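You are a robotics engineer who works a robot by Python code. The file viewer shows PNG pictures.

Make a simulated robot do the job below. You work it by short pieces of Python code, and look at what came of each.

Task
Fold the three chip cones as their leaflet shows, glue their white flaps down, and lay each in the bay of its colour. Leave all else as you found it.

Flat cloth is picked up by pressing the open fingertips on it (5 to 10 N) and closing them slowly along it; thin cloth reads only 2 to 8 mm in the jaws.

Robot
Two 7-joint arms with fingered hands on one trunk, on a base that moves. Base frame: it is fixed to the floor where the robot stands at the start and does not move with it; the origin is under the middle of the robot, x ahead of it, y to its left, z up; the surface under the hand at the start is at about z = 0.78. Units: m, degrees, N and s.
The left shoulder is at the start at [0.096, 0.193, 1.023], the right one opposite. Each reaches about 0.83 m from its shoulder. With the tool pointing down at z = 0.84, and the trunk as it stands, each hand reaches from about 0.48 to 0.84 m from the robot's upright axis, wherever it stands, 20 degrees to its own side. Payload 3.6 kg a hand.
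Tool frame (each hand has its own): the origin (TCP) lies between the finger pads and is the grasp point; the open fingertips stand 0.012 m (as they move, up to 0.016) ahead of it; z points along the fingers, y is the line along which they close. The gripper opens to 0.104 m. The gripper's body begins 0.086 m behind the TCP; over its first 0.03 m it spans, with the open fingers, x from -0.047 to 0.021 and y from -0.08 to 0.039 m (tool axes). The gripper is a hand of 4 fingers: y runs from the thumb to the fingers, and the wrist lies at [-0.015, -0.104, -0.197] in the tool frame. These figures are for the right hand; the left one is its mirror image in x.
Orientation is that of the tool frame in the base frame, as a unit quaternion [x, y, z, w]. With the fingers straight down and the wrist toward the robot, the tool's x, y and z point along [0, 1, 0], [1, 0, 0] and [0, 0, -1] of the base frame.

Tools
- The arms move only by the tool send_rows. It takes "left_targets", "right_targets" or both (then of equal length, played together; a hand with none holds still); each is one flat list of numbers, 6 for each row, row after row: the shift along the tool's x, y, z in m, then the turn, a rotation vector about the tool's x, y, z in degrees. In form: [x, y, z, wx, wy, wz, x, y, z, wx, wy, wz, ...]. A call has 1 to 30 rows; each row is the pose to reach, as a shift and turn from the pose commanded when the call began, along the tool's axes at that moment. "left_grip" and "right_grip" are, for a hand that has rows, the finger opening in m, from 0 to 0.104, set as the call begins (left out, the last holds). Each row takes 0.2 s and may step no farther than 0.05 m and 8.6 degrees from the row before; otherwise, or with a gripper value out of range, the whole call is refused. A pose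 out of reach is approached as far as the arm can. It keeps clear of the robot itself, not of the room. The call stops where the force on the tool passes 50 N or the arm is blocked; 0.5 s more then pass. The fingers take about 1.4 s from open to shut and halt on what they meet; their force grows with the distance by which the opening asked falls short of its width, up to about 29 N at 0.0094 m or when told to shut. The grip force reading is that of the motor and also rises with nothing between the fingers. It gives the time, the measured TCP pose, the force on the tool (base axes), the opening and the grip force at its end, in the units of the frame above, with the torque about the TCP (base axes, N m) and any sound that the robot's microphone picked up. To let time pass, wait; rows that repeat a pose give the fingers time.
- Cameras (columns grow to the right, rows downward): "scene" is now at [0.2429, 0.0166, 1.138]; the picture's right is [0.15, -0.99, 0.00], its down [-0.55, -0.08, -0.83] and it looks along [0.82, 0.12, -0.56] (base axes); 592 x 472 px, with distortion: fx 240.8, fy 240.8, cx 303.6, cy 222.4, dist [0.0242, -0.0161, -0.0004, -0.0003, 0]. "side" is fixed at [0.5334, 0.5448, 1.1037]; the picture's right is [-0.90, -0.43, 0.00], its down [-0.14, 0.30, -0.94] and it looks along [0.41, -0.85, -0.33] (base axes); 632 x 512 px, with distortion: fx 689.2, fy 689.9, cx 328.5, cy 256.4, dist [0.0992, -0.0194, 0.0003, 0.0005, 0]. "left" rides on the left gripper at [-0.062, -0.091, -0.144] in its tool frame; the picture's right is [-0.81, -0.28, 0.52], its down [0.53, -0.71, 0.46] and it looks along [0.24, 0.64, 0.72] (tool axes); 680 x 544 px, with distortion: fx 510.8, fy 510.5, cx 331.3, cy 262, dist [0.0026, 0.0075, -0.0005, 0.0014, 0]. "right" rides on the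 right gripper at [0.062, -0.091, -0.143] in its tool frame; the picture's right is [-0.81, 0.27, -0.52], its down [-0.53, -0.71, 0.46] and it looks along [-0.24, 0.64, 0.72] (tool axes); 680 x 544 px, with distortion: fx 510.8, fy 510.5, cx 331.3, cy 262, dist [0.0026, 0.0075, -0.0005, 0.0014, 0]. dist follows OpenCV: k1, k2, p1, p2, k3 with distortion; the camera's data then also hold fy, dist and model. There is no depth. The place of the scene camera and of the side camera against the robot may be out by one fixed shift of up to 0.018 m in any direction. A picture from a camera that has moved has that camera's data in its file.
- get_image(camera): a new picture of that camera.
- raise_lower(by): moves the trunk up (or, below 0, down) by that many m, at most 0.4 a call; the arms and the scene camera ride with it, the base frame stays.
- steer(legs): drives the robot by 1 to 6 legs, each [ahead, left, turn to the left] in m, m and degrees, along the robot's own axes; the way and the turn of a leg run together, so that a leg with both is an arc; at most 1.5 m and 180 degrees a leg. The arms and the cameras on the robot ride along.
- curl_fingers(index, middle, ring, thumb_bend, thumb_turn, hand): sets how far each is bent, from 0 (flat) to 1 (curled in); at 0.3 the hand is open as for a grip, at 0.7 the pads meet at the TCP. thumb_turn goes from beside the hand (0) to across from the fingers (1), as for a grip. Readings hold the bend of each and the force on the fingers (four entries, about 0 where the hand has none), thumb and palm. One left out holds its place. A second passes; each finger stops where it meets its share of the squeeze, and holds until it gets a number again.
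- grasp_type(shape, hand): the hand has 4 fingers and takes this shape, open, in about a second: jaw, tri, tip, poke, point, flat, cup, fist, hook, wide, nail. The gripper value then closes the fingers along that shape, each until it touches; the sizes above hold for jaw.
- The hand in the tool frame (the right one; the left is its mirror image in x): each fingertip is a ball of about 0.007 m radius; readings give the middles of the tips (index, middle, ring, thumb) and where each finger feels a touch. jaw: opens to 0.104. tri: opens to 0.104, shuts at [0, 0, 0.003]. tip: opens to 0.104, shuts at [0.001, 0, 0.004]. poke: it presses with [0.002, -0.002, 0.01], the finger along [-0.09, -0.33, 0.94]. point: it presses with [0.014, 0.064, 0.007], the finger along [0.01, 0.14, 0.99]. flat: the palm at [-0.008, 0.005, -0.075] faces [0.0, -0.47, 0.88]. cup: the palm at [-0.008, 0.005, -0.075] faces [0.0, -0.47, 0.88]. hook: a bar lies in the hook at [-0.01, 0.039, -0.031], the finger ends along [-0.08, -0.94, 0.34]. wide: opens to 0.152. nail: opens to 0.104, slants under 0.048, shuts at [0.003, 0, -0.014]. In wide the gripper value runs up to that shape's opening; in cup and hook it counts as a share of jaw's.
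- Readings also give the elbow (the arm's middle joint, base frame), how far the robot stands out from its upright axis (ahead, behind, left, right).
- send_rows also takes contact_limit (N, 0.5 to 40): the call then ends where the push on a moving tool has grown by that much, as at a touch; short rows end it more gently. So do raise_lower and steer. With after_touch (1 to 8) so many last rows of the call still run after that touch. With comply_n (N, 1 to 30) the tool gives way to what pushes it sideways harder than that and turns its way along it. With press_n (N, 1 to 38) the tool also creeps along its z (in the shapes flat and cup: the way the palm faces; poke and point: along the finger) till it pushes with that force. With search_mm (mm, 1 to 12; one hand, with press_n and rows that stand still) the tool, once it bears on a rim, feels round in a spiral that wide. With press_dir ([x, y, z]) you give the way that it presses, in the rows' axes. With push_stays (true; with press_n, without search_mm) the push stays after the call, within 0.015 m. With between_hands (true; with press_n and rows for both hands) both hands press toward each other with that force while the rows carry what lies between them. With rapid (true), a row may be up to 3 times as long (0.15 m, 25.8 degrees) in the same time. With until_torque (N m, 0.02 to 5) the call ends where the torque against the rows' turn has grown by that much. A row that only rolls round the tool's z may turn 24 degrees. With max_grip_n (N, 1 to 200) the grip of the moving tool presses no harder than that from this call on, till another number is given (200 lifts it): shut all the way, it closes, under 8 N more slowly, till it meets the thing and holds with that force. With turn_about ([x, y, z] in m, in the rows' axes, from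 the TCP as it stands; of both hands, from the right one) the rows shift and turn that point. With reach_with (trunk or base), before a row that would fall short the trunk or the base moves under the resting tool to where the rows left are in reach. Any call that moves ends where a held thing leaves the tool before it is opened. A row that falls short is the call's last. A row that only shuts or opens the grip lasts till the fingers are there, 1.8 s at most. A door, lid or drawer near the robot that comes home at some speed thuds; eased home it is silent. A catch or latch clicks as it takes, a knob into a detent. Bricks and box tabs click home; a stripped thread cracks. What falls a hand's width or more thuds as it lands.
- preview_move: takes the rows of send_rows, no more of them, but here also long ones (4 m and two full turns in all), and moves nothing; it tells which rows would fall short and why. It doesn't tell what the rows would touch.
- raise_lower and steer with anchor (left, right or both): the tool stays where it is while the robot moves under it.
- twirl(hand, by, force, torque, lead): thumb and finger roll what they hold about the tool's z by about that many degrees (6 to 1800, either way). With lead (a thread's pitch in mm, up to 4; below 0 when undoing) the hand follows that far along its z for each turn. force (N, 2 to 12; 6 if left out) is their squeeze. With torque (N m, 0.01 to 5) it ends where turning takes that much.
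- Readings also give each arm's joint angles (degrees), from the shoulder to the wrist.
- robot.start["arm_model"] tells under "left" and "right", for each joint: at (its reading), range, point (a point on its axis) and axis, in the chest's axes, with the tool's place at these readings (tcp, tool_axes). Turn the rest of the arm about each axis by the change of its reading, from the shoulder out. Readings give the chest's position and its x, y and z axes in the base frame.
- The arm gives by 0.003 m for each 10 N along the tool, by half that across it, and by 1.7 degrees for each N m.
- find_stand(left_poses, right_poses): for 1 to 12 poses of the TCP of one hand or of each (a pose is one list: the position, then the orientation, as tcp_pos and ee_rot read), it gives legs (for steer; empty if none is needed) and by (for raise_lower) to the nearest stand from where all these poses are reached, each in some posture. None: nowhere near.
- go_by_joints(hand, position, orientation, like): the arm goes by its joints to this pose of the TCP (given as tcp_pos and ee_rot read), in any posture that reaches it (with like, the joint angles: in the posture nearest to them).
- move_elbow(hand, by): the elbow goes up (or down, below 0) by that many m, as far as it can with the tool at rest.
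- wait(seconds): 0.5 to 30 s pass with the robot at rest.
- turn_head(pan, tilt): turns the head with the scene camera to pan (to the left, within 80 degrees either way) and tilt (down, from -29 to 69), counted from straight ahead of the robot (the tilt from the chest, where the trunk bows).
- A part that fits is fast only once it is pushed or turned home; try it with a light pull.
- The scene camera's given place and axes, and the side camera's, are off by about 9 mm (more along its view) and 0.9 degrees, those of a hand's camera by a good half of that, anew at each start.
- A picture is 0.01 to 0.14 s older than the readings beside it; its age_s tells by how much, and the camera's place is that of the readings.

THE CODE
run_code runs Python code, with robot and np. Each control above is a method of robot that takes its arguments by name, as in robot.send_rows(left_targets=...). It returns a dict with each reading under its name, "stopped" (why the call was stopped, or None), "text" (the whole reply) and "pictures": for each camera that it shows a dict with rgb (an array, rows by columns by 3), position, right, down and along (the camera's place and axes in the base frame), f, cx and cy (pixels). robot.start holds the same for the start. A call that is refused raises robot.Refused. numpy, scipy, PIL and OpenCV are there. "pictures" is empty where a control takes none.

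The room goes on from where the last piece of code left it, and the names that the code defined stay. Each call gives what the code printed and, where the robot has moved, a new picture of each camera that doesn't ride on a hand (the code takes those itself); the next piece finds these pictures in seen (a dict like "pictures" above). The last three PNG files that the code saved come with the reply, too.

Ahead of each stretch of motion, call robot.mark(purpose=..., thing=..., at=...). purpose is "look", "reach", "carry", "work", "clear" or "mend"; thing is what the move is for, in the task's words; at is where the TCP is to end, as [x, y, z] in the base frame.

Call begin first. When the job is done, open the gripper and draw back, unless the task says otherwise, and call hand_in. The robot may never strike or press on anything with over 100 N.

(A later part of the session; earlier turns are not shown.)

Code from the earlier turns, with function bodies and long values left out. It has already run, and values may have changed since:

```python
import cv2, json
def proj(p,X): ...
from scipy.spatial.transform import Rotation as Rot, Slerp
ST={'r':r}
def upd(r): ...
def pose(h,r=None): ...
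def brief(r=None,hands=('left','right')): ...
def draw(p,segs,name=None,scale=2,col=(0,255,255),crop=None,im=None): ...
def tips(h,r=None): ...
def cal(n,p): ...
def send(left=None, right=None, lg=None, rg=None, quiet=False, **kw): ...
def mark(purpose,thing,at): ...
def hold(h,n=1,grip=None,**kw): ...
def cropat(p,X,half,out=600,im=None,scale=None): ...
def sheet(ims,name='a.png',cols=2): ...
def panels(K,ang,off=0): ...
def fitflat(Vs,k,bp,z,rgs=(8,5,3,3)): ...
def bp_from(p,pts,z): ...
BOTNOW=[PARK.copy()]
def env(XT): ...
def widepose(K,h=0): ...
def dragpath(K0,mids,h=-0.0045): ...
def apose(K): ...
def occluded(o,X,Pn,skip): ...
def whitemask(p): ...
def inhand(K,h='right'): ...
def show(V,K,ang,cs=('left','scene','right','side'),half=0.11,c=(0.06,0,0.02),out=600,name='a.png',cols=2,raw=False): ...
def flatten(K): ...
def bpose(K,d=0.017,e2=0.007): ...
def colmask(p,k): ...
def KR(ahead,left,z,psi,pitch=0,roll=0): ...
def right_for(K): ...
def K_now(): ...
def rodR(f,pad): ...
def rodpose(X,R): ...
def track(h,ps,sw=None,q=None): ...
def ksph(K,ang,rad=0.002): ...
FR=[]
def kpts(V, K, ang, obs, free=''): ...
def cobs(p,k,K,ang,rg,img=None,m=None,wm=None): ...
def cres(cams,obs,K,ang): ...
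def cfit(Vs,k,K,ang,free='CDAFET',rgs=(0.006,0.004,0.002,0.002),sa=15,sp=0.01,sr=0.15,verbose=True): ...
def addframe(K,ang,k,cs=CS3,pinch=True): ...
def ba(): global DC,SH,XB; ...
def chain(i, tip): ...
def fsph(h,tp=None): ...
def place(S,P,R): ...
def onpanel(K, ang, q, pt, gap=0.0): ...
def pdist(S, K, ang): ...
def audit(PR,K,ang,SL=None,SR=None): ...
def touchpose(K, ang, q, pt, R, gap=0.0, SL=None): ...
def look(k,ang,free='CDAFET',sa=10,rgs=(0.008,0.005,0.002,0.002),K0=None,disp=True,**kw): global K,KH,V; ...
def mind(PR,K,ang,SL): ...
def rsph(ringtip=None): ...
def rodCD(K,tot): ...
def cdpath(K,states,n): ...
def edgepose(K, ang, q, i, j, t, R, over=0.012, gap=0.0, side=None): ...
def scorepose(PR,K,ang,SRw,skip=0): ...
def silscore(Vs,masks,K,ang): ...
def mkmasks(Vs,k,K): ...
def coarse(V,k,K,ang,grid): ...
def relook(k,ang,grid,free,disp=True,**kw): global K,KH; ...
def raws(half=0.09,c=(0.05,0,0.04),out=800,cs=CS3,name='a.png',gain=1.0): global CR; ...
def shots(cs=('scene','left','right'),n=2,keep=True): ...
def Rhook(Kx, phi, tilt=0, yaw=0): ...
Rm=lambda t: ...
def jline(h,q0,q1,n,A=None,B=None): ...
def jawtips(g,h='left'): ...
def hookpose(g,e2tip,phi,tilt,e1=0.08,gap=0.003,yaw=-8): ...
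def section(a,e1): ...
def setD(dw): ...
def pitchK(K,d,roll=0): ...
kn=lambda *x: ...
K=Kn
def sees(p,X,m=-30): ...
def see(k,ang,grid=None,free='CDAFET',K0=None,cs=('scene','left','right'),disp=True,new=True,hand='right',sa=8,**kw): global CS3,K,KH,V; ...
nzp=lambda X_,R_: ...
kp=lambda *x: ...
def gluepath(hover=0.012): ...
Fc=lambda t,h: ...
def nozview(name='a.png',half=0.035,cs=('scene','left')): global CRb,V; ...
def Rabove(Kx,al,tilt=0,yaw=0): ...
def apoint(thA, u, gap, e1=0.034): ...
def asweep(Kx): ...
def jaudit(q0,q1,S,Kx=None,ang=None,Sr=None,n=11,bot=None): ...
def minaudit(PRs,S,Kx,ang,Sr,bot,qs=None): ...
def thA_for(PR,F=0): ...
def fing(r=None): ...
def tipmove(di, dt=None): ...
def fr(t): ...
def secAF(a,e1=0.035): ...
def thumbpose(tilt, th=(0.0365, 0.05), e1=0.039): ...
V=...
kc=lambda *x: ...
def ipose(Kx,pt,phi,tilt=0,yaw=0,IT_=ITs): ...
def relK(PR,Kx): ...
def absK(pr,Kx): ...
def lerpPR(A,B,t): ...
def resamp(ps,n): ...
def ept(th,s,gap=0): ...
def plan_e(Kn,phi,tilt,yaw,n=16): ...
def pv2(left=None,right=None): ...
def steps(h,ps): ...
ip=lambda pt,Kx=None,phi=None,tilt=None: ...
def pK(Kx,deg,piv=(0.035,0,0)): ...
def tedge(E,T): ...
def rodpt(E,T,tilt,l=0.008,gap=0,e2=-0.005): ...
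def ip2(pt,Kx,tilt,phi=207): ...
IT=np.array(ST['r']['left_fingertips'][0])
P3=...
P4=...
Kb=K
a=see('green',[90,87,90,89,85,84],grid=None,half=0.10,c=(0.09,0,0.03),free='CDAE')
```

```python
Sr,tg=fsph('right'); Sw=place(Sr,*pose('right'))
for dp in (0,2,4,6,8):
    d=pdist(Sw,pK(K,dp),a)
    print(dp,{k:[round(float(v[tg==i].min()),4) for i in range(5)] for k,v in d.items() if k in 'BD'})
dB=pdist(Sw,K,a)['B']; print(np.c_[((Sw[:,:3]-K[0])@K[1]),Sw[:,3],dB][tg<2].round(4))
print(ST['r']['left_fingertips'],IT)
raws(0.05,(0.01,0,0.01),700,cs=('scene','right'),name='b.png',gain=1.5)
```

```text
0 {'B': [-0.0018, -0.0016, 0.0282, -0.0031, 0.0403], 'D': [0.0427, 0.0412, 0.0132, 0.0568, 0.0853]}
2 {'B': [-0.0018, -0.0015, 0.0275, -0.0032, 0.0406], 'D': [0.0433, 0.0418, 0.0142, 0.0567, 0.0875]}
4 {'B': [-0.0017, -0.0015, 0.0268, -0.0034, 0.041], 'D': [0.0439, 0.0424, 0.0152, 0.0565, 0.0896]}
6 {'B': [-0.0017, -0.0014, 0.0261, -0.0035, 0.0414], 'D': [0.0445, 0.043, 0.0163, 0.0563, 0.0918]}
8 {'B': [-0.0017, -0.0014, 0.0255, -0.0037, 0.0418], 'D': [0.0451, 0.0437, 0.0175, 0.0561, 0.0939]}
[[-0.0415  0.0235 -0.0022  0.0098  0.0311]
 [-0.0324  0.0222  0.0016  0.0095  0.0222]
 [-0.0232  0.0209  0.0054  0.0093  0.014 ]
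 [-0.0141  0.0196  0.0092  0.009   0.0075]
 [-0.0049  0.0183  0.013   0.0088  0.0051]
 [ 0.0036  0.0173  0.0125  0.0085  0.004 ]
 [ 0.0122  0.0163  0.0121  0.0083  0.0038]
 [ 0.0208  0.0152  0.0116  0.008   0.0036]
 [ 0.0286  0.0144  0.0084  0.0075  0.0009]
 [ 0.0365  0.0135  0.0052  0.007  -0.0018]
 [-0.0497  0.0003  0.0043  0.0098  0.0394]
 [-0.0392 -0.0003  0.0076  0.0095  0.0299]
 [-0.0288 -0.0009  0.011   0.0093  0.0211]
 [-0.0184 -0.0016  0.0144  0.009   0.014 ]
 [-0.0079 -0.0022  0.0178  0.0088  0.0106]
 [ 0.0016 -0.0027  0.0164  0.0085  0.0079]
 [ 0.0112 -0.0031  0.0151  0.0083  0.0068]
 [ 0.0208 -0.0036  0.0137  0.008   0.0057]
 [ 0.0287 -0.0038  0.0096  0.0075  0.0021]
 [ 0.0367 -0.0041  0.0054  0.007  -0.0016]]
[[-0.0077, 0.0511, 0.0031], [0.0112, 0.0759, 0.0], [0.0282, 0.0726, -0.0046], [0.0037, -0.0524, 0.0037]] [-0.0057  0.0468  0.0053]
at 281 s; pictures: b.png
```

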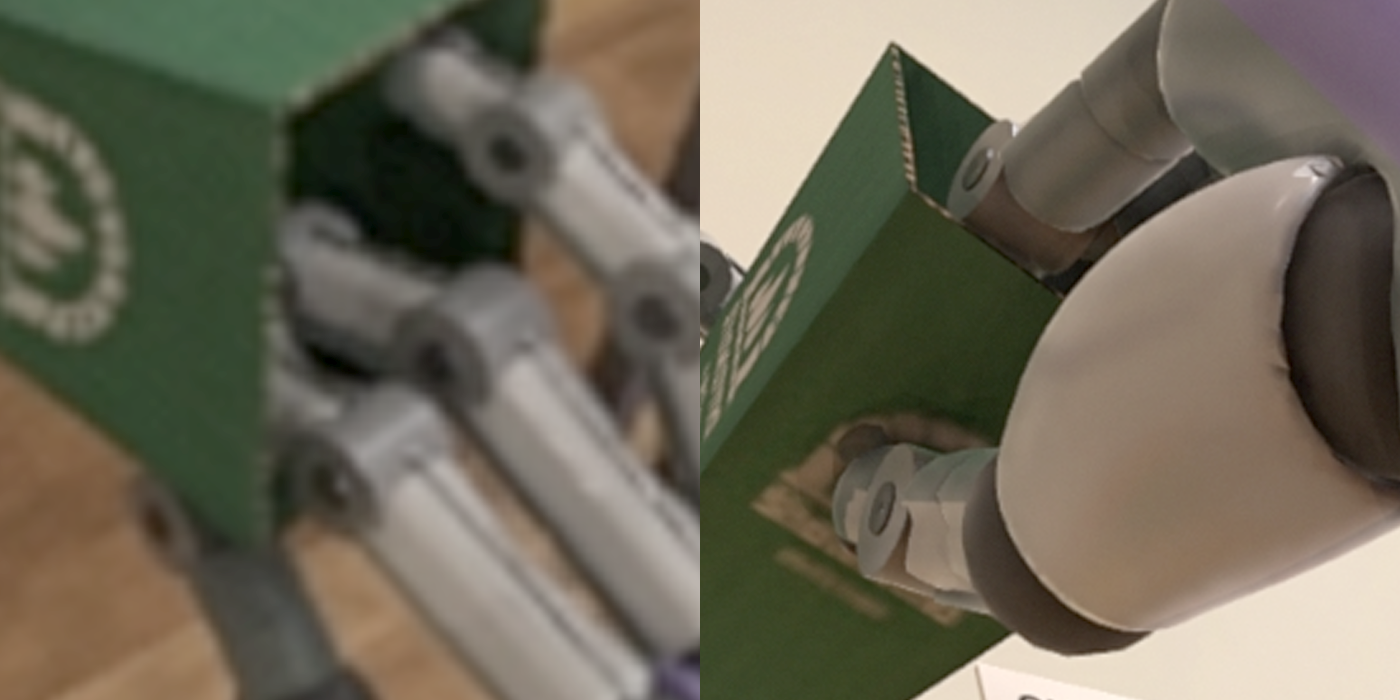

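```python
IT=np.array(ST['r']['left_fingertips'][0]); Kb=K
w=[ip2((0.1052+0.0050*t,-0.006+0.002*t,0.0547-0.0010*t),pK(Kb,2.0*t),-69+36*t,207-7*t) for t in np.linspace(0,1,6)[1:]]
print(steps('left',w))
mark('work','green chip cone end flap',w[-1][0])
send(left=w)
a=see('green',[90,87,90,89,85,84],grid=None,half=0.10,c=(0.09,0,0.03),free='CDAE'); fing()
raws(0.04,(0.115,0,0.04),700,cs=('scene','left'),name='b.png',gain=1.5)
```

```text
(np.float64(0.007), np.float64(7.7))
t 282.7 stopped: None
  left p [0.6018, -0.0186, 0.9634] q [0.841, -0.19, 0.105, 0.496] F [0.6, -0.2, 0.4] open 0.0862 gf 0.2 ff [0.9, 0.0, 0.0, 0.0, 0.0, 0.0] J [51.8, 49.9, -38.7, 125.3, 31.4, -7.5, -0.3] elb [0.7282, 0.4744, 0.9368]
  > left joints allow a turn about the tool's z of: [260.0, -60.0]
fit [35, 40, 38] inl 0.93 ang {'C': 90.2, 'D': 87.4, 'A': 89.2, 'F': 89.0, 'E': 87.0, 'T': 84.0} sd [0.8 0.4 0.3 0.7 0.8 1.3 1. ]
in hand (array([ 0.0368,  0.0079, -0.0049]), array([ 4.4, 24.8, -2.4]))
  left bend [0.38, 0.2, 0.2, 0.34, 1.0] ff [0.9, 0.0, 0.0, 0.0, 0.0, 0.0] tips in K [[0.11, -0.0085, 0.0557], [0.1096, -0.0153, 0.0874], [0.1246, -0.0106, 0.096], [0.1733, 0.0279, -0.0155]] touch [[-0.011, 0.0458, 0.0051], None, None, None]
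  right bend [0.7, 0.68, 0.34, 0.74, 1.0] ff [9.2, 6.3, 0.0, 0.0, 16.6, 0.0] tips in K [[0.0359, 0.0136, 0.0053], [0.0358, -0.004, 0.0048], [0.0122, -0.0209, 0.0422], [0.0386, 0.0073, -0.0064]] touch [[0.0058, 0.0052, 0.0009], [-0.012, 0.0041, 0.0019], None, [-0.0011, 0.0035, 0.0033]]
at 283 s; pictures: scene, side, a.png, b.png
```

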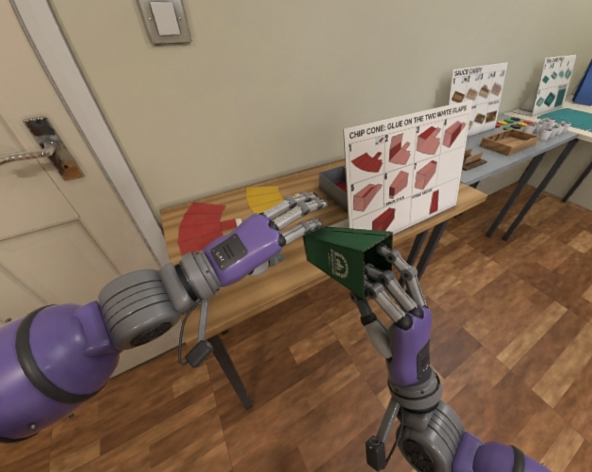

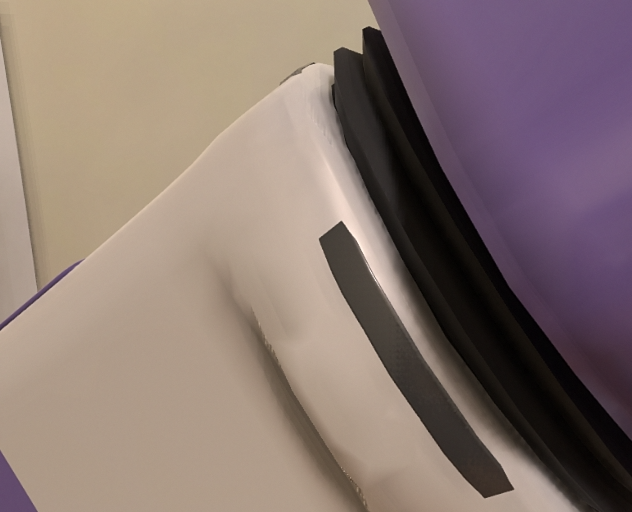

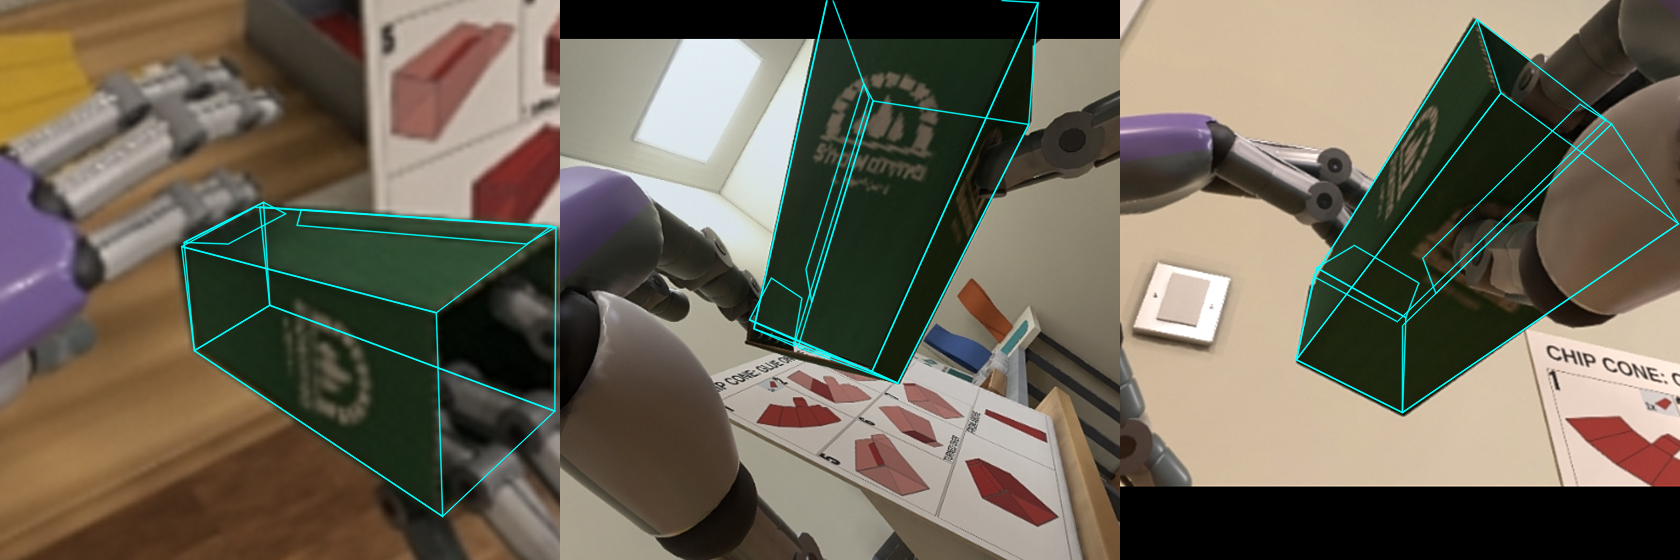

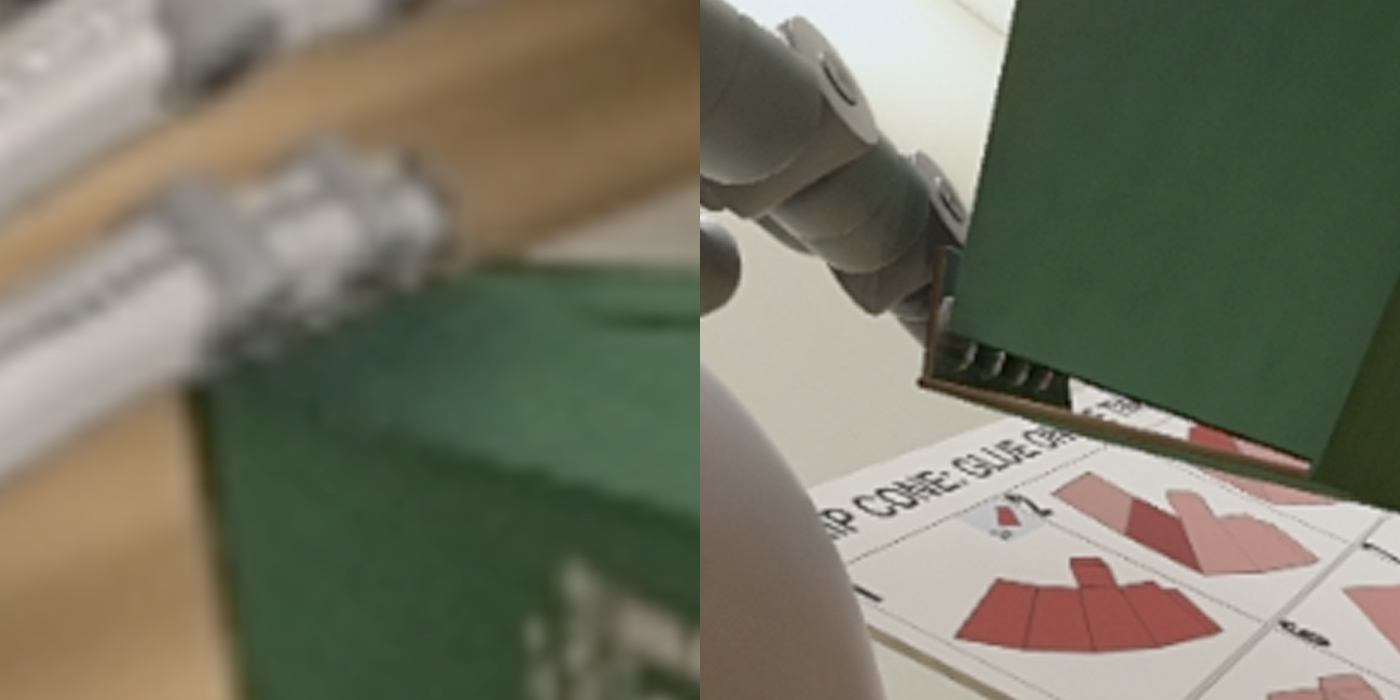

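```python
K2,a2=cfit([V[q] for q in ('scene','left','right')],'green',K,[90,87,89,89,77,82],free='CDAET',rgs=(0.002,0.002,0.0015))
show(V,K2,a2,cs=('left','scene'),cols=2,out=800,half=0.035,c=(0.115,0,0.04))
print(((tips('left')-K2[0])@K2[1]).round(4), tedge(a2[4],a2[5]))
```

```text
fit [35, 35, 39] inl 0.97 ang {'C': 89.6, 'D': 87.8, 'A': 89.3, 'F': 89.0, 'E': 81.5, 'T': 91.5} sd [ 0.7  0.3  0.4  0.7  0.8  1.3  2.3 14.4]
[[ 0.11   -0.008   0.0558]
 [ 0.1096 -0.0146  0.0875]
 [ 0.1246 -0.0098  0.0961]
 [ 0.1735  0.0282 -0.0155]] [0.1049 0.     0.0479]
at 283 s; pictures: a.png
```

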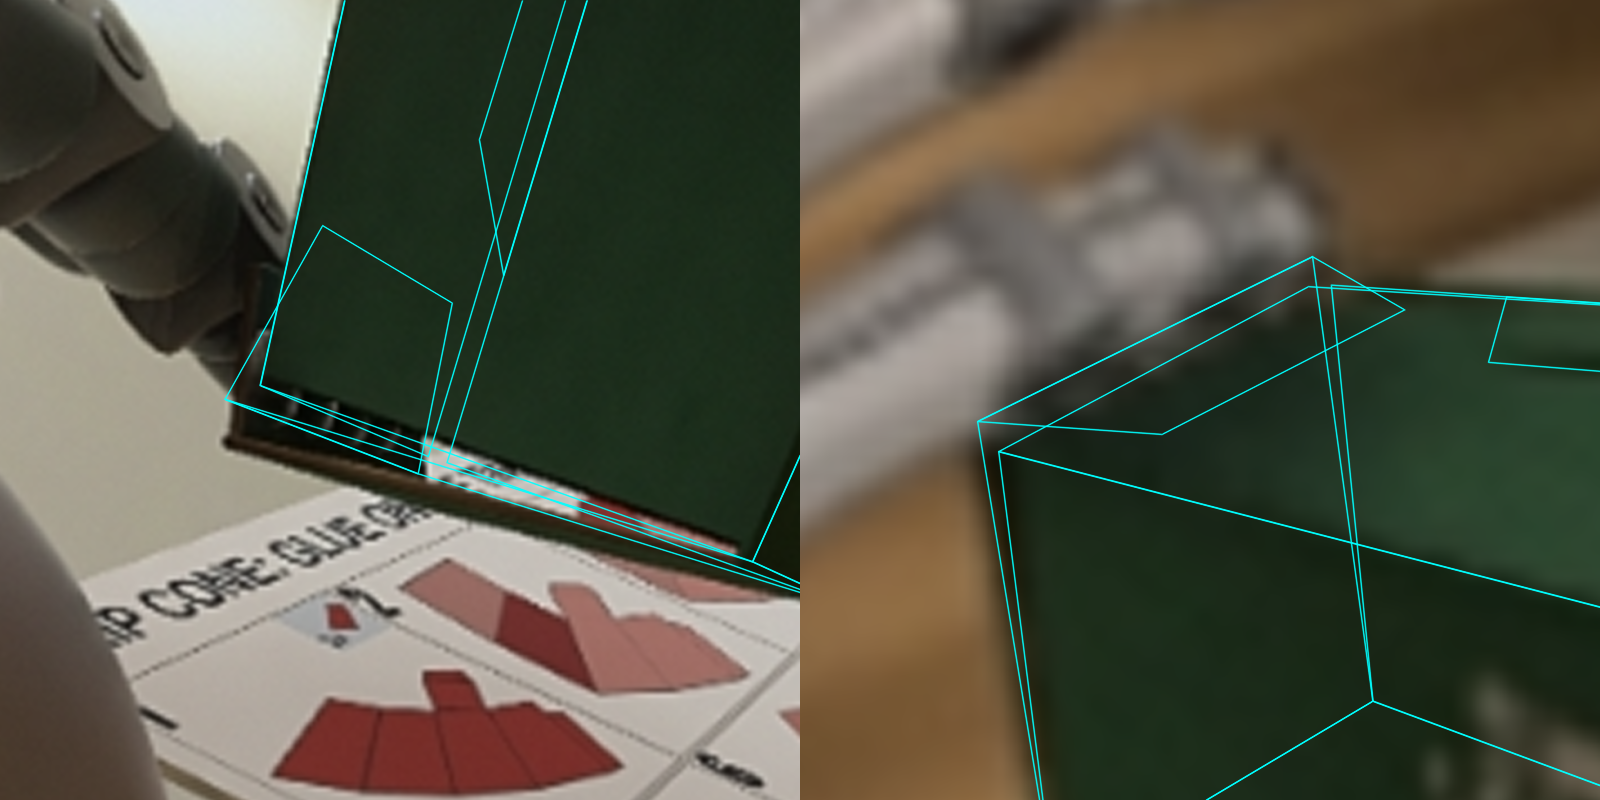

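```python
def cands(cam,lst,half=0.022,c=(0.115,0.01,0.045),out=520,gain=1.7,name='a.png',keys='ET',Kx=None,ball=True):
    Kx=Kx or K
    p=cropat(V[cam],Kx[0]+Kx[1]@np.array(c),half,out); p['rgb']=np.clip(255*(p['rgb']/255.)**(1/gain),0,255).astype(np.uint8); ims=[p['rgb']]
    for an in lst:
        Pn=panels(Kx,an); im=np.array(draw(p,[(Pn[k][i],Pn[k][(i+1)%4]) for k in keys for i in range(4)],scale=1,col=(0,255,255)))
        if ball:
            t=tips('left')[0]; uv=proj(p,t)[0]; cv2.circle(im,(int(uv[0]),int(uv[1])),int(0.007*p['f']/((t-p['position'])@p['along'])),(255,255,0),1)
        ims.append(im)
    sheet(ims,name,3)
cands('left',[[90,87,89,89,E,T] for E,T in ((77,70),(77,76),(77,82),(78,88),(76,80))])
```

```text
at 283 s; pictures: a.png
```

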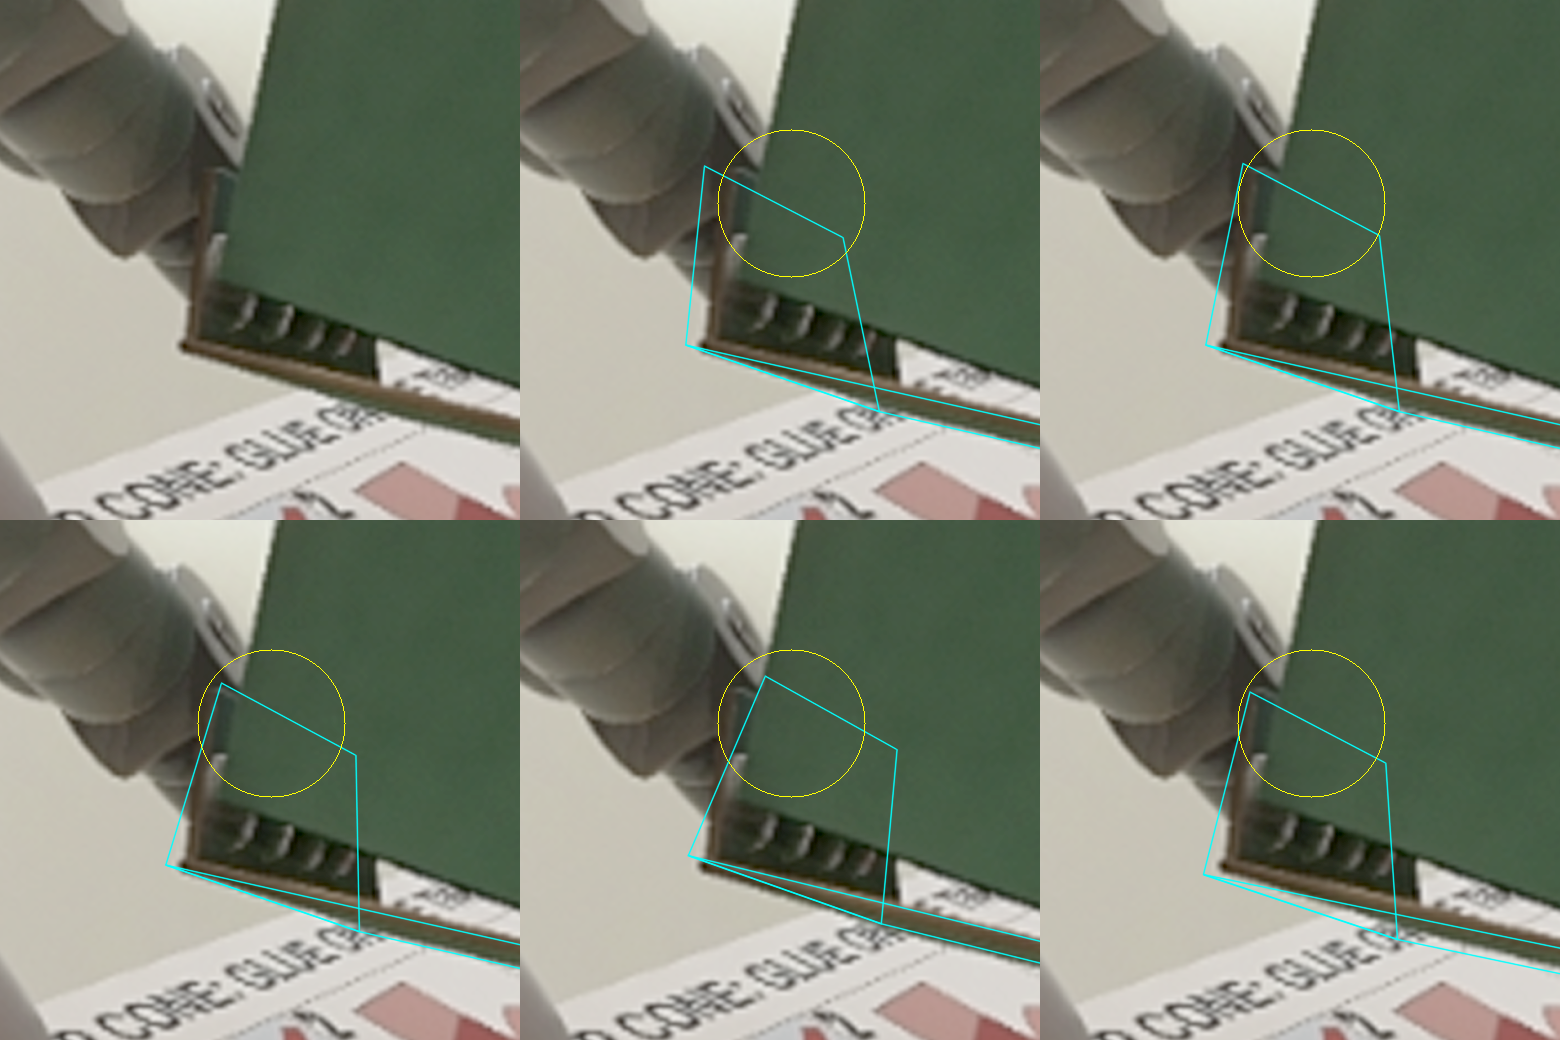

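```python
ims=[]
for raw,rd in FR[-6:]:
    if 'left' not in raw: continue
    p=cal('left',raw['left']); P=np.array(rd['left_tcp_pos']); R=Rot.from_quat(rd['left_ee_rot']).as_matrix()
    c=cropat(p,P+R@np.array([-0.006,0.048,0.0]),0.03,520); im=np.clip(255*(c['rgb']/255.)**(1/1.7),0,255).astype(np.uint8).copy()
    for t,col in ((P+R@np.array(rd['left_fingertips'][0]),(255,255,0)),(P+R@np.array([-0.0057,0.048,0.0045]),(0,255,255))):
        uv=proj(c,t)[0]; cv2.circle(im,(int(uv[0]),int(uv[1])),int(0.007*c['f']/((t-c['position'])@c['along'])),col,1)
    ims.append(im); print(rd['time_s'],rd['left_fingertips'][0],rd['left_bend'])
sheet(ims,'a.png',3)
```

```text
271.9 [-0.0057, 0.0489, 0.0042] [0.38, 0.2, 0.2, 0.32, 1.0]
274.8 [-0.0057, 0.0468, 0.0053] [0.39, 0.2, 0.2, 0.35, 1.0]
276.3 [-0.0075, 0.0472, 0.0041] [0.39, 0.2, 0.2, 0.35, 1.0]
278.3 [-0.0035, 0.0475, 0.0049] [0.39, 0.2, 0.2, 0.35, 1.0]
281.1 [-0.0077, 0.0511, 0.0031] [0.37, 0.2, 0.2, 0.35, 1.0]
282.7 [-0.0067, 0.0491, 0.0039] [0.38, 0.2, 0.2, 0.34, 1.0]
at 283 s; pictures: a.png
```

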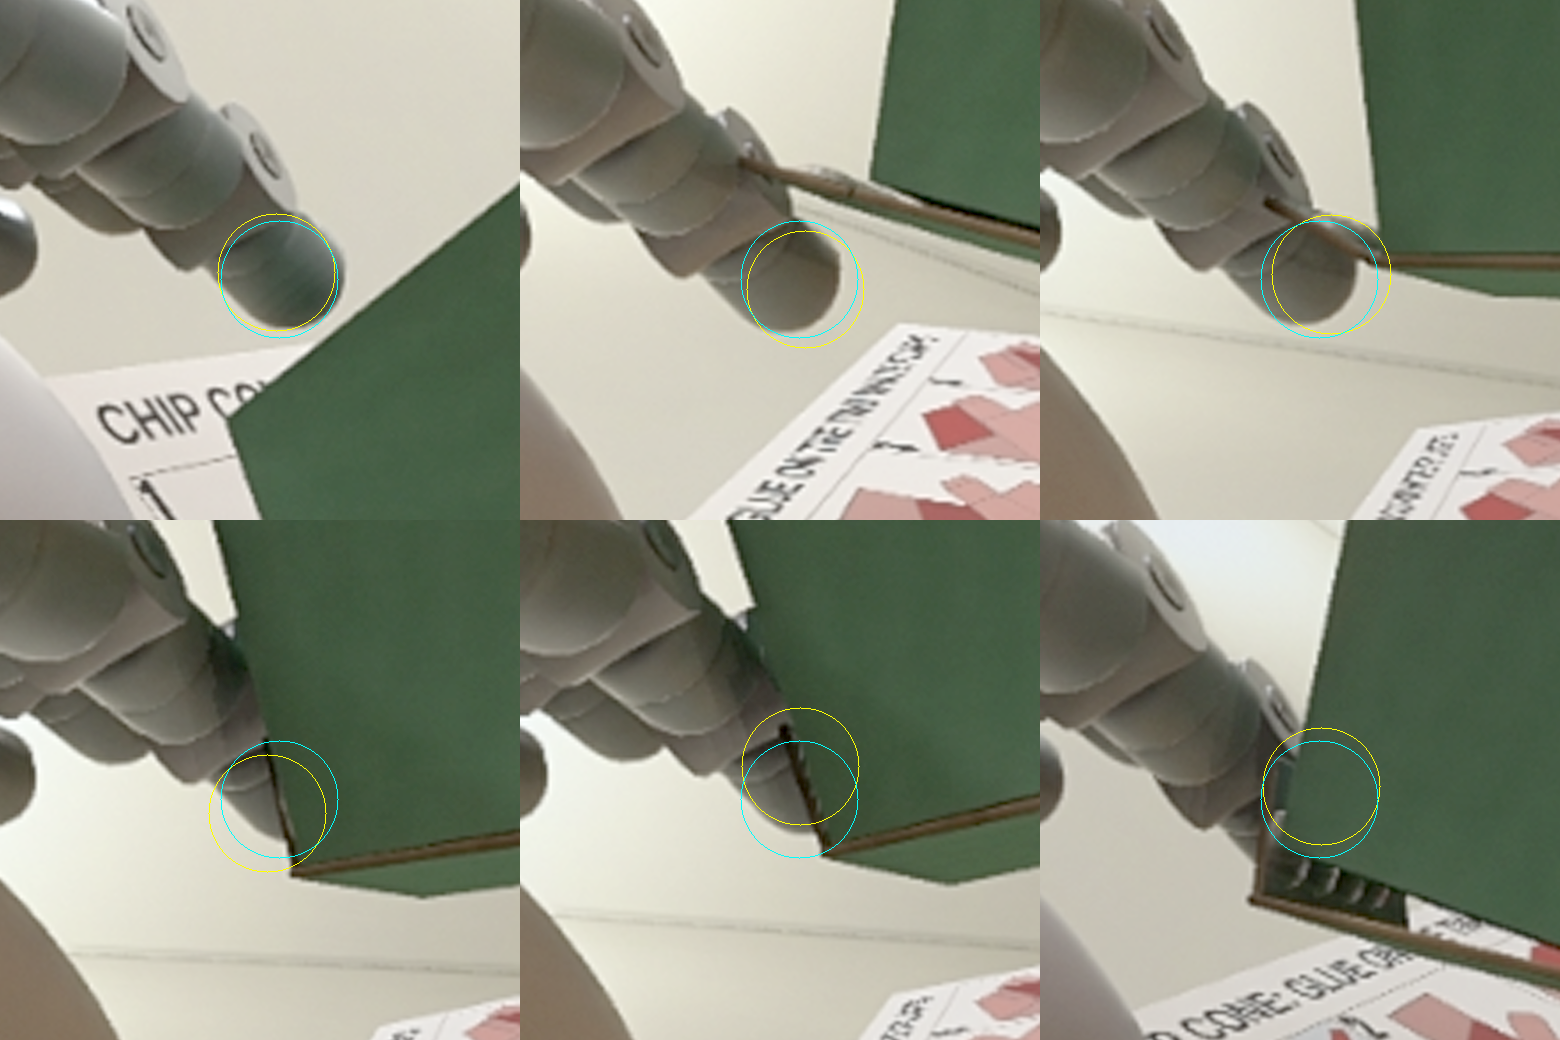

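```python
IT=np.array([-0.0057,0.0465,0.005]); P,R=pose('left'); b0=(P+R@IT-K[0])@K[1]; Rk=K[1].T@R; print(b0, Rk.round(3))
Rend=Rhook(K,188,12); n=7
w=[]
for t in np.linspace(0,1,n+1)[1:]:
    Rt=lerpPR((P,R),(P,Rend),t)[1]; b=b0+np.array([-0.002,0.003,-0.0005])*t
    w.append((kp(*b)-Rt@IT,Rt))
tl=track('left',w); SLn=fsph('left')[0]
print(steps('left',w),tl[-1],minaudit(w,SLn,None,None,place(fsph('right')[0],*pose('right')),BOTNOW[0],[q for q,e in tl]))
print({k:round(v.min(),4) for k,v in pdist(place(SLn,*w[-1]),K,[90,87,90,89,84,84]).items()})
pv2(w)
```

```text
[ 0.1124 -0.0086  0.0539] [[ 0.824 -0.54   0.171]
 [-0.043 -0.361 -0.932]
 [ 0.565  0.76  -0.321]]
(np.float64(0.006), np.float64(6.9)) (array([ 24.0303,  13.6737, -20.5312, 125.5655,  29.8676,  -6.3135,   7.4157]), np.float64(3.7600419871295558e-06)) {'table': 0.128, 'wall': 0.487, 'leaf': 0.173, 'tray': 0.348, 'bottle': 0.11, 'right': 0.055}
{'B': np.float64(0.0347), 'C': np.float64(0.0108), 'D': np.float64(0.0027), 'A': np.float64(0.0136), 'F': np.float64(0.0124), 'E': np.float64(0.0074), 'T': np.float64(0.001)}
every row is in reach
left fingertips at the last pose, as now bent (base frame): [[0.578, -0.038, 0.994], [0.602, -0.044, 1.015], [0.618, -0.039, 1.007], [0.548, -0.005, 0.905]]
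at 283 s; pictures: scene, side
```

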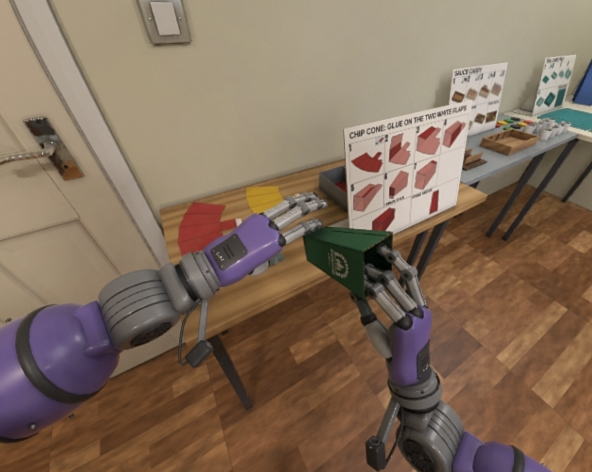

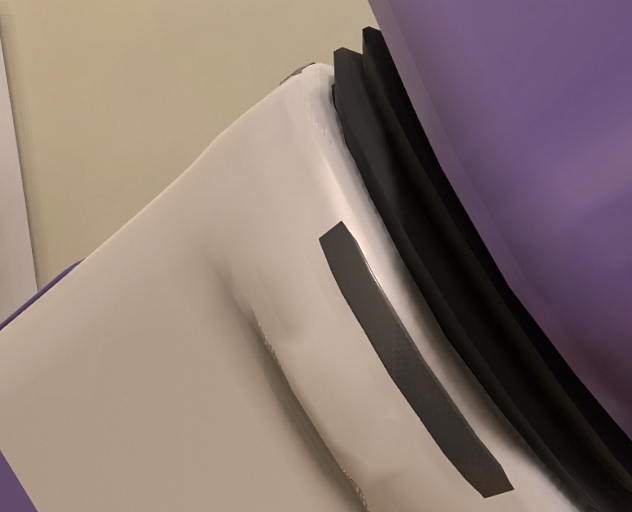

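```python
mark('work','green chip cone end flap',w[-1][0])
send(left=w)
a=see('green',[90,87,90,89,82,84],grid=None,half=0.10,c=(0.09,0,0.03),free='CDAE'); fing()
raws(0.04,(0.115,0,0.04),700,cs=('scene','left'),name='b.png',gain=1.5)
```

```text
t 284.9 stopped: None
  left p [0.5641, -0.0189, 0.9533] q [0.793, 0.098, -0.183, 0.573] F [1.3, -1.0, 1.7] open 0.0884 gf 0.9 ff [1.3, 0.0, 0.0, 0.1, 0.1, 0.1] J [24.3, 14.5, -20.7, 125.0, 30.2, -5.6, 7.4] elb [0.54, 0.4745, 0.8212]
  > left joints allow a turn about the tool's z of: [280.0, -10.0]
fit [36, 47, 37] inl 0.98 ang {'C': 90.2, 'D': 87.3, 'A': 88.9, 'F': 89.0, 'E': 85.1, 'T': 84.0} sd [0.8 0.4 0.4 0.6 0.7 1.1 1. ]
in hand (array([ 0.036 ,  0.0077, -0.0052]), array([ 3.5, 23.1, -2.2]))
  left bend [0.37, 0.2, 0.2, 0.34, 1.0] ff [1.3, 0.0, 0.0, 0.1, 0.1, 0.1] tips in K [[0.1109, -0.0037, 0.0534], [0.1353, -0.0032, 0.0741], [0.1512, 0.0019, 0.0675], [0.098, 0.0097, -0.0483]] touch [[-0.0085, 0.0448, 0.0045], None, None, None]
  right bend [0.7, 0.68, 0.34, 0.74, 1.0] ff [8.6, 6.3, 0.1, 0.0, 15.8, 0.0] tips in K [[0.0353, 0.0135, 0.0049], [0.0354, -0.0038, 0.0043], [0.0133, -0.021, 0.0428], [0.0373, 0.0058, -0.006]] touch [[0.0063, 0.005, 0.0012], [-0.0109, 0.0047, 0.0028], None, [-0.0016, 0.003, 0.0025]]
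at 285 s; pictures: scene, side, a.png, b.png
```

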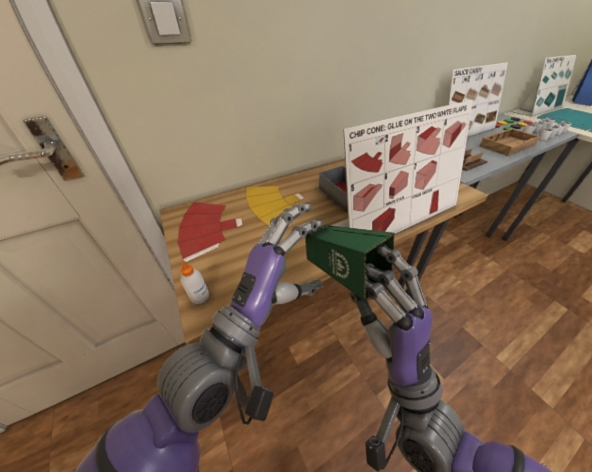

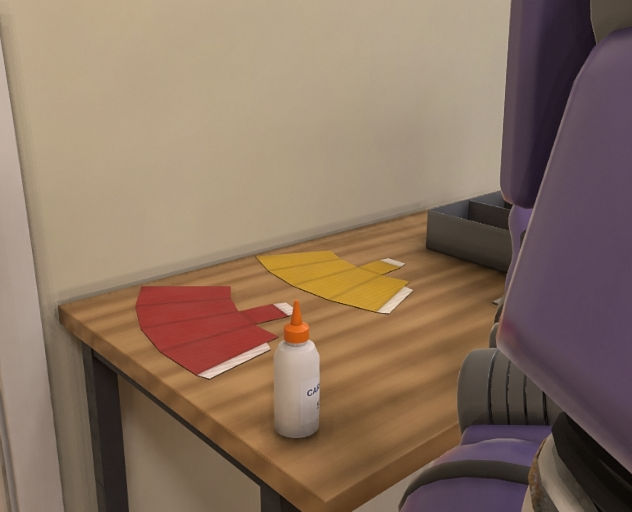

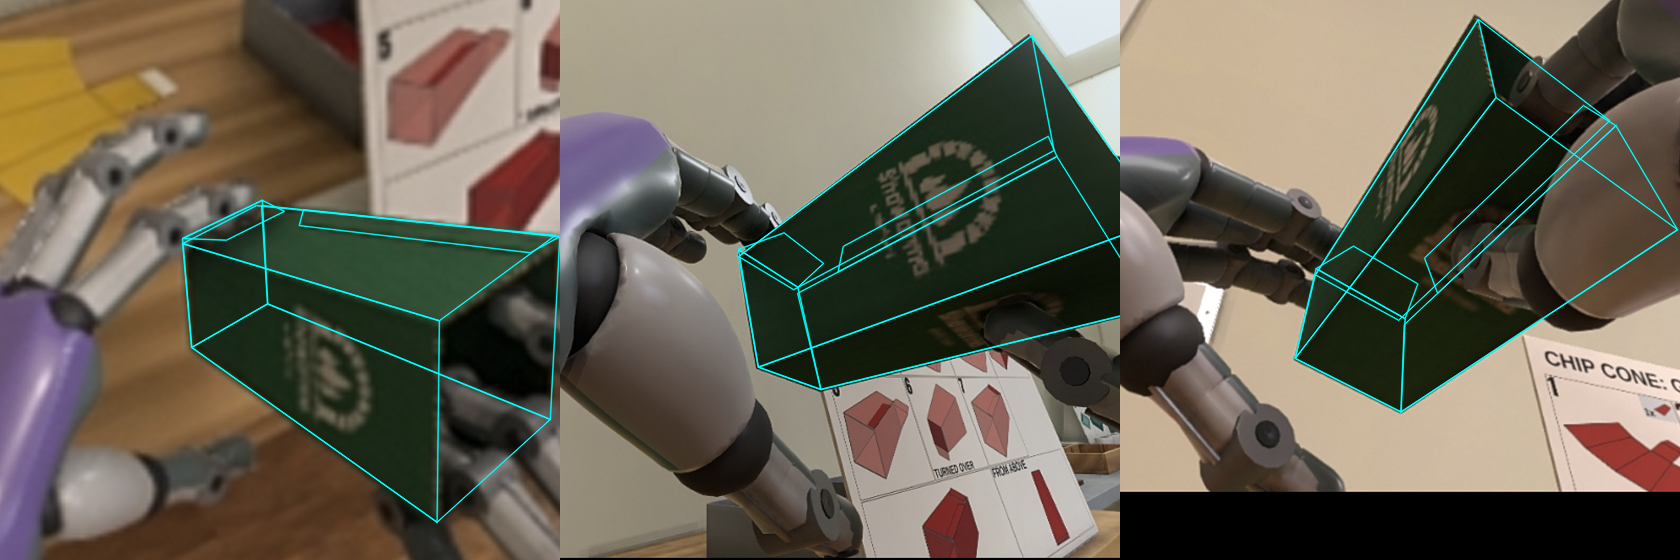

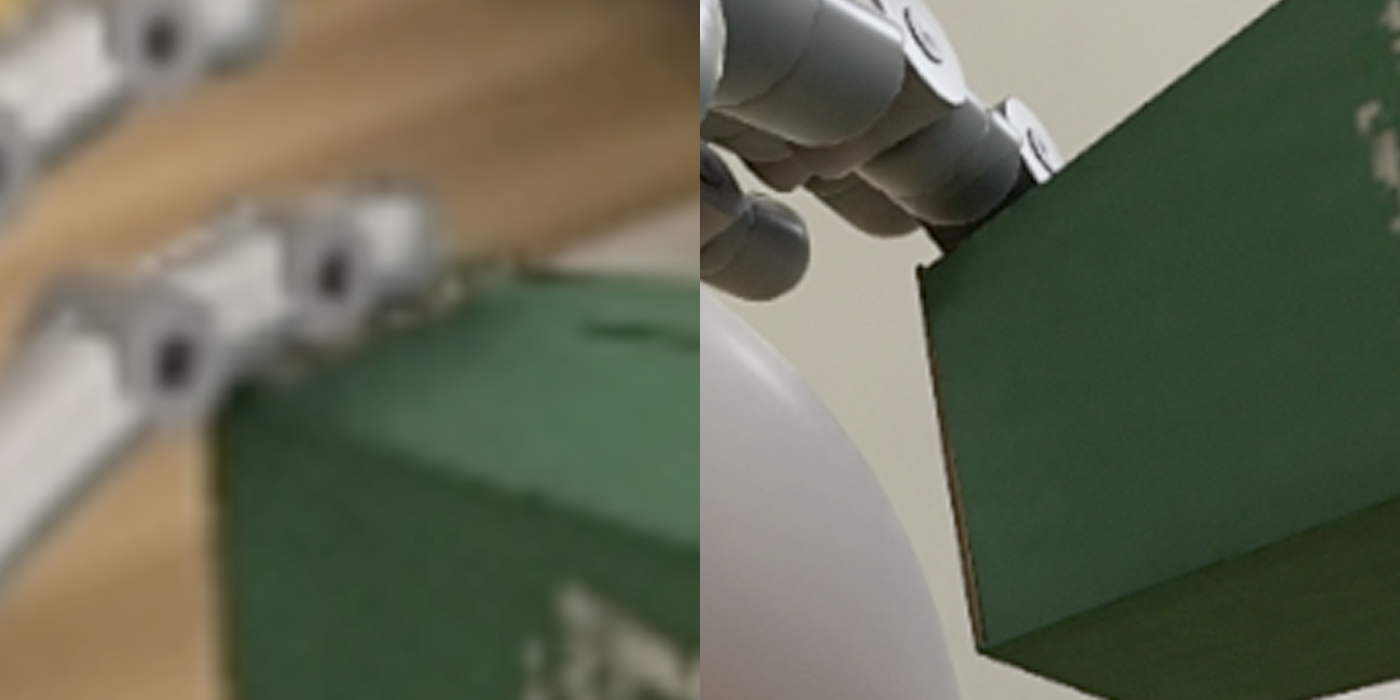

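```python
mark('work','green chip cone end flap',pose('left')[0])
hold('left',1,max_grip_n=5)
r=upd(robot.curl_fingers(thumb_bend=0.66,hand='left')); brief(r); fing()
```

```text
t 285.7 stopped: None
  left p [0.564, -0.019, 0.9534] q [0.793, 0.098, -0.182, 0.573] F [1.2, -1.7, 0.5] open 0.0872 gf 0.2 ff [0.8, 0.1, 0.1, 0.0, 0.0, 0.0] J [24.3, 14.4, -20.7, 125.0, 30.2, -5.7, 7.4] elb [0.5366, 0.4737, 0.8243]
  > left joints allow a turn about the tool's z of: [280.0, -10.0]
t 287.1 stopped: None
  left p [0.5641, -0.019, 0.9533] q [0.793, 0.098, -0.182, 0.573] F [0.2, -0.3, 0.7] open 0.0664 gf 0.2 ff [0.8, 0.0, 0.0, 0.0, 0.1, 0.1] J [24.3, 14.4, -20.7, 125.0, 30.2, -5.7, 7.4] elb [0.5366, 0.4737, 0.8243]
  right p [0.4939, -0.0088, 0.9577] q [0.539, 0.333, 0.537, 0.557] F [0.4, 0.4, -1.0] open 0.0002 gf 15.3 ff [8.6, 6.4, 0.0, 0.0, 15.8, 0.0] J [34.1, 36.3, -45.9, 110.0, 41.6, 54.5, -4.1] elb [0.0474, 0.0938, 0.8678]
  left bend [0.37, 0.2, 0.2, 0.64, 0.99] ff [0.8, 0.0, 0.0, 0.0, 0.1, 0.1] tips in K [[0.1114, -0.0034, 0.054], [0.1353, -0.0033, 0.0741], [0.1511, 0.0018, 0.0675], [0.1006, 0.005, -0.0258]] touch [[-0.0088, 0.0452, 0.0042], None, None, None]
  right bend [0.7, 0.68, 0.34, 0.74, 1.0] ff [8.6, 6.4, 0.0, 0.0, 15.8, 0.0] tips in K [[0.0356, 0.0135, 0.005], [0.0356, -0.0038, 0.0043], [0.0135, -0.0209, 0.0429], [0.0374, 0.0058, -0.006]] touch [[0.0053, 0.005, 0.0008], [-0.0118, 0.0055, 0.002], None, [-0.0012, 0.0027, 0.0037]]
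at 287 s; pictures: scene, side
```

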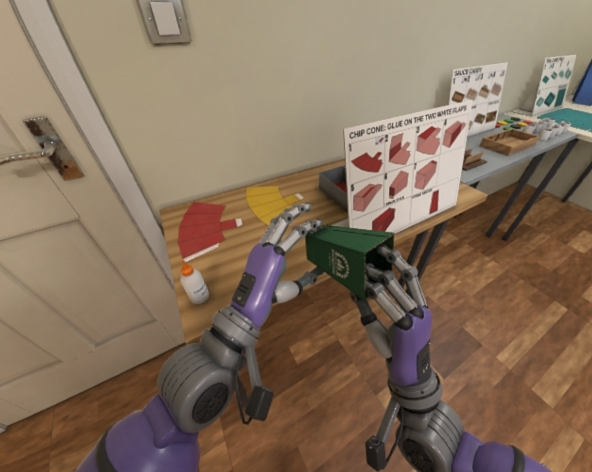

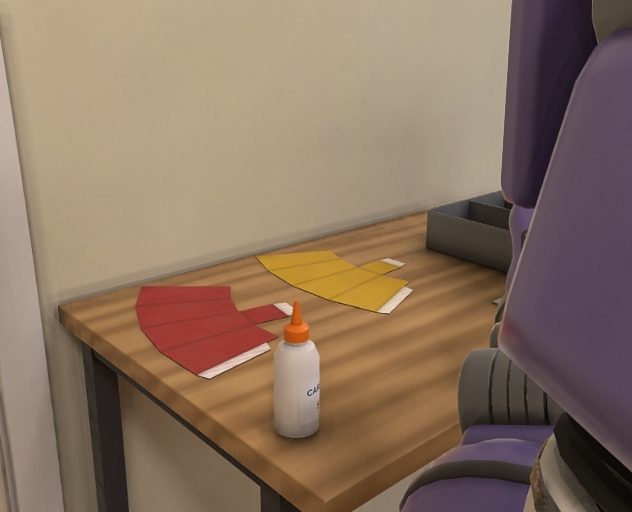

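```python
print(ST['r']['left_fingertips'])
r=upd(robot.wait(seconds=1.0)); print(r['left_fingertips']); fing()
```

```text
[[-0.0073, 0.051, 0.0032], [0.0112, 0.0759, 0.0], [0.0282, 0.0726, -0.0046], [0.0009, -0.0295, 0.0054]]
[[-0.0068, 0.0515, 0.0043], [0.0112, 0.0759, 0.0], [0.0282, 0.0726, -0.0046], [-0.0017, -0.0139, 0.0034]]
  left bend [0.36, 0.2, 0.2, 0.66, 1.0] ff [1.0, 0.0, 0.0, 0.1, 0.0, 0.1] tips in K [[0.1119, -0.0045, 0.0542], [0.1352, -0.0033, 0.0741], [0.151, 0.0018, 0.0675], [0.1017, 0.0049, -0.0099]] touch [[-0.0086, 0.0451, 0.0045], None, None, None]
  right bend [0.7, 0.68, 0.34, 0.74, 1.0] ff [8.6, 6.3, 0.1, 0.1, 15.8, 0.0] tips in K [[0.0356, 0.0135, 0.005], [0.0356, -0.0038, 0.0043], [0.0135, -0.0209, 0.0429], [0.0374, 0.0058, -0.006]] touch [[0.0057, 0.0055, 0.0009], [-0.0109, 0.0056, 0.0014], None, [-0.0012, 0.0027, 0.0031]]
at 288 s; pictures: scene, side
```

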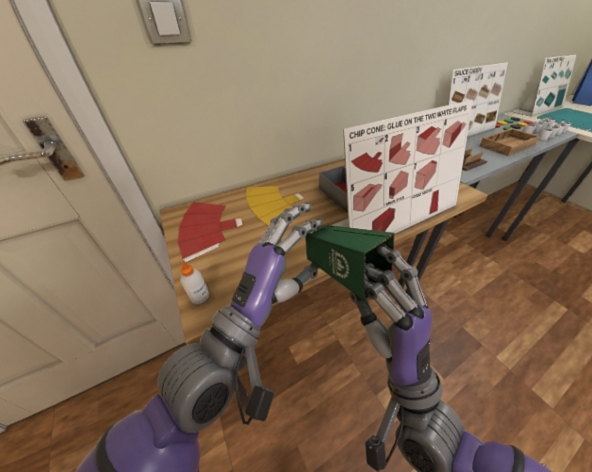

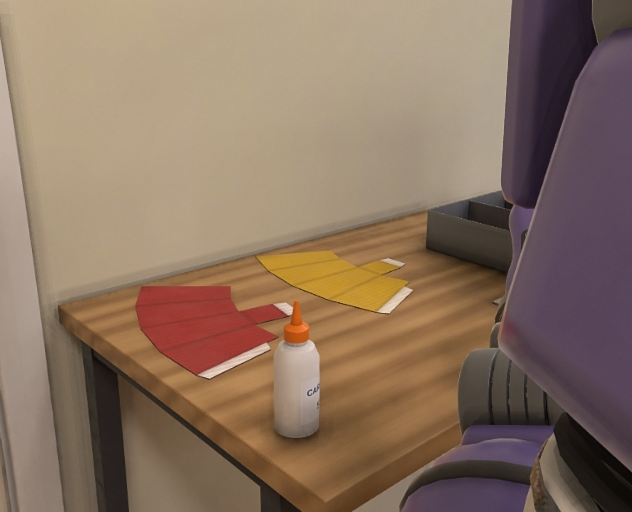

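```python
r=upd(robot.curl_fingers(thumb_bend=0.75,hand='left')); fing()
r=upd(robot.wait(seconds=1.0)); print(r['left_fingertips']); 
a=see('green',[90,87,90,89,85,84],grid=None,half=0.10,c=(0.09,0,0.03),free='CDAE'); fing()
raws(0.04,(0.115,0,0.04),700,cs=('scene','left'),name='b.png',gain=1.5)
```

```text
left bend [0.36, 0.2, 0.2, 0.65, 1.0] ff [2.8, 0.0, 0.0, 0.0, 2.4, 0.0] tips in K [[0.1131, -0.0045, 0.0538], [0.1351, -0.0032, 0.0741], [0.151, 0.0018, 0.0675], [0.1013, 0.0055, -0.0037]] touch [[-0.0058, 0.0458, 0.0035], None, None, [-0.0039, -0.0024, 0.0008]]
  right bend [0.7, 0.68, 0.34, 0.74, 1.0] ff [9.1, 5.7, 0.1, 0.1, 15.2, 0.0] tips in K [[0.0356, 0.0136, 0.0052], [0.0356, -0.0037, 0.0045], [0.0135, -0.0207, 0.0431], [0.0375, 0.0058, -0.0057]] touch [[0.0061, 0.0047, 0.0007], [-0.0111, 0.0049, 0.0027], None, [-0.0005, 0.003, 0.0026]]
[[-0.0071, 0.051, 0.0044], [0.0112, 0.0759, 0.0], [0.0282, 0.0726, -0.0046], [-0.003, -0.0075, 0.0024]]
fit [34, 40, 22] inl 0.95 ang {'C': 90.1, 'D': 87.9, 'A': 90.9, 'F': 89.0, 'E': 80.5, 'T': 84.0} sd [0.8 0.5 0.4 0.7 0.8 1.3 1.2]
in hand (array([ 0.036 ,  0.0082, -0.0055]), array([ 4.4, 20.5, -0.8]))
  left bend [0.36, 0.2, 0.2, 0.65, 1.0] ff [2.7, 0.0, 0.0, 0.0, 2.4, 0.1] tips in K [[0.1139, -0.0038, 0.0504], [0.1385, -0.0024, 0.0696], [0.1541, 0.0024, 0.0623], [0.1019, 0.0049, -0.0063]] touch [[-0.0071, 0.0465, 0.0044], None, None, [-0.0039, -0.0013, 0.0008]]
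  right bend [0.7, 0.68, 0.34, 0.74, 1.0] ff [9.2, 5.7, 0.0, 0.0, 15.3, 0.0] tips in K [[0.0359, 0.0142, 0.0046], [0.0357, -0.0031, 0.0043], [0.0151, -0.0192, 0.0441], [0.0372, 0.0062, -0.0062]] touch [[0.0056, 0.0052, 0.0012], [-0.0111, 0.0046, 0.0027], None, [-0.0006, 0.0028, 0.0025]]
at 290 s; pictures: scene, side, a.png, b.png
```

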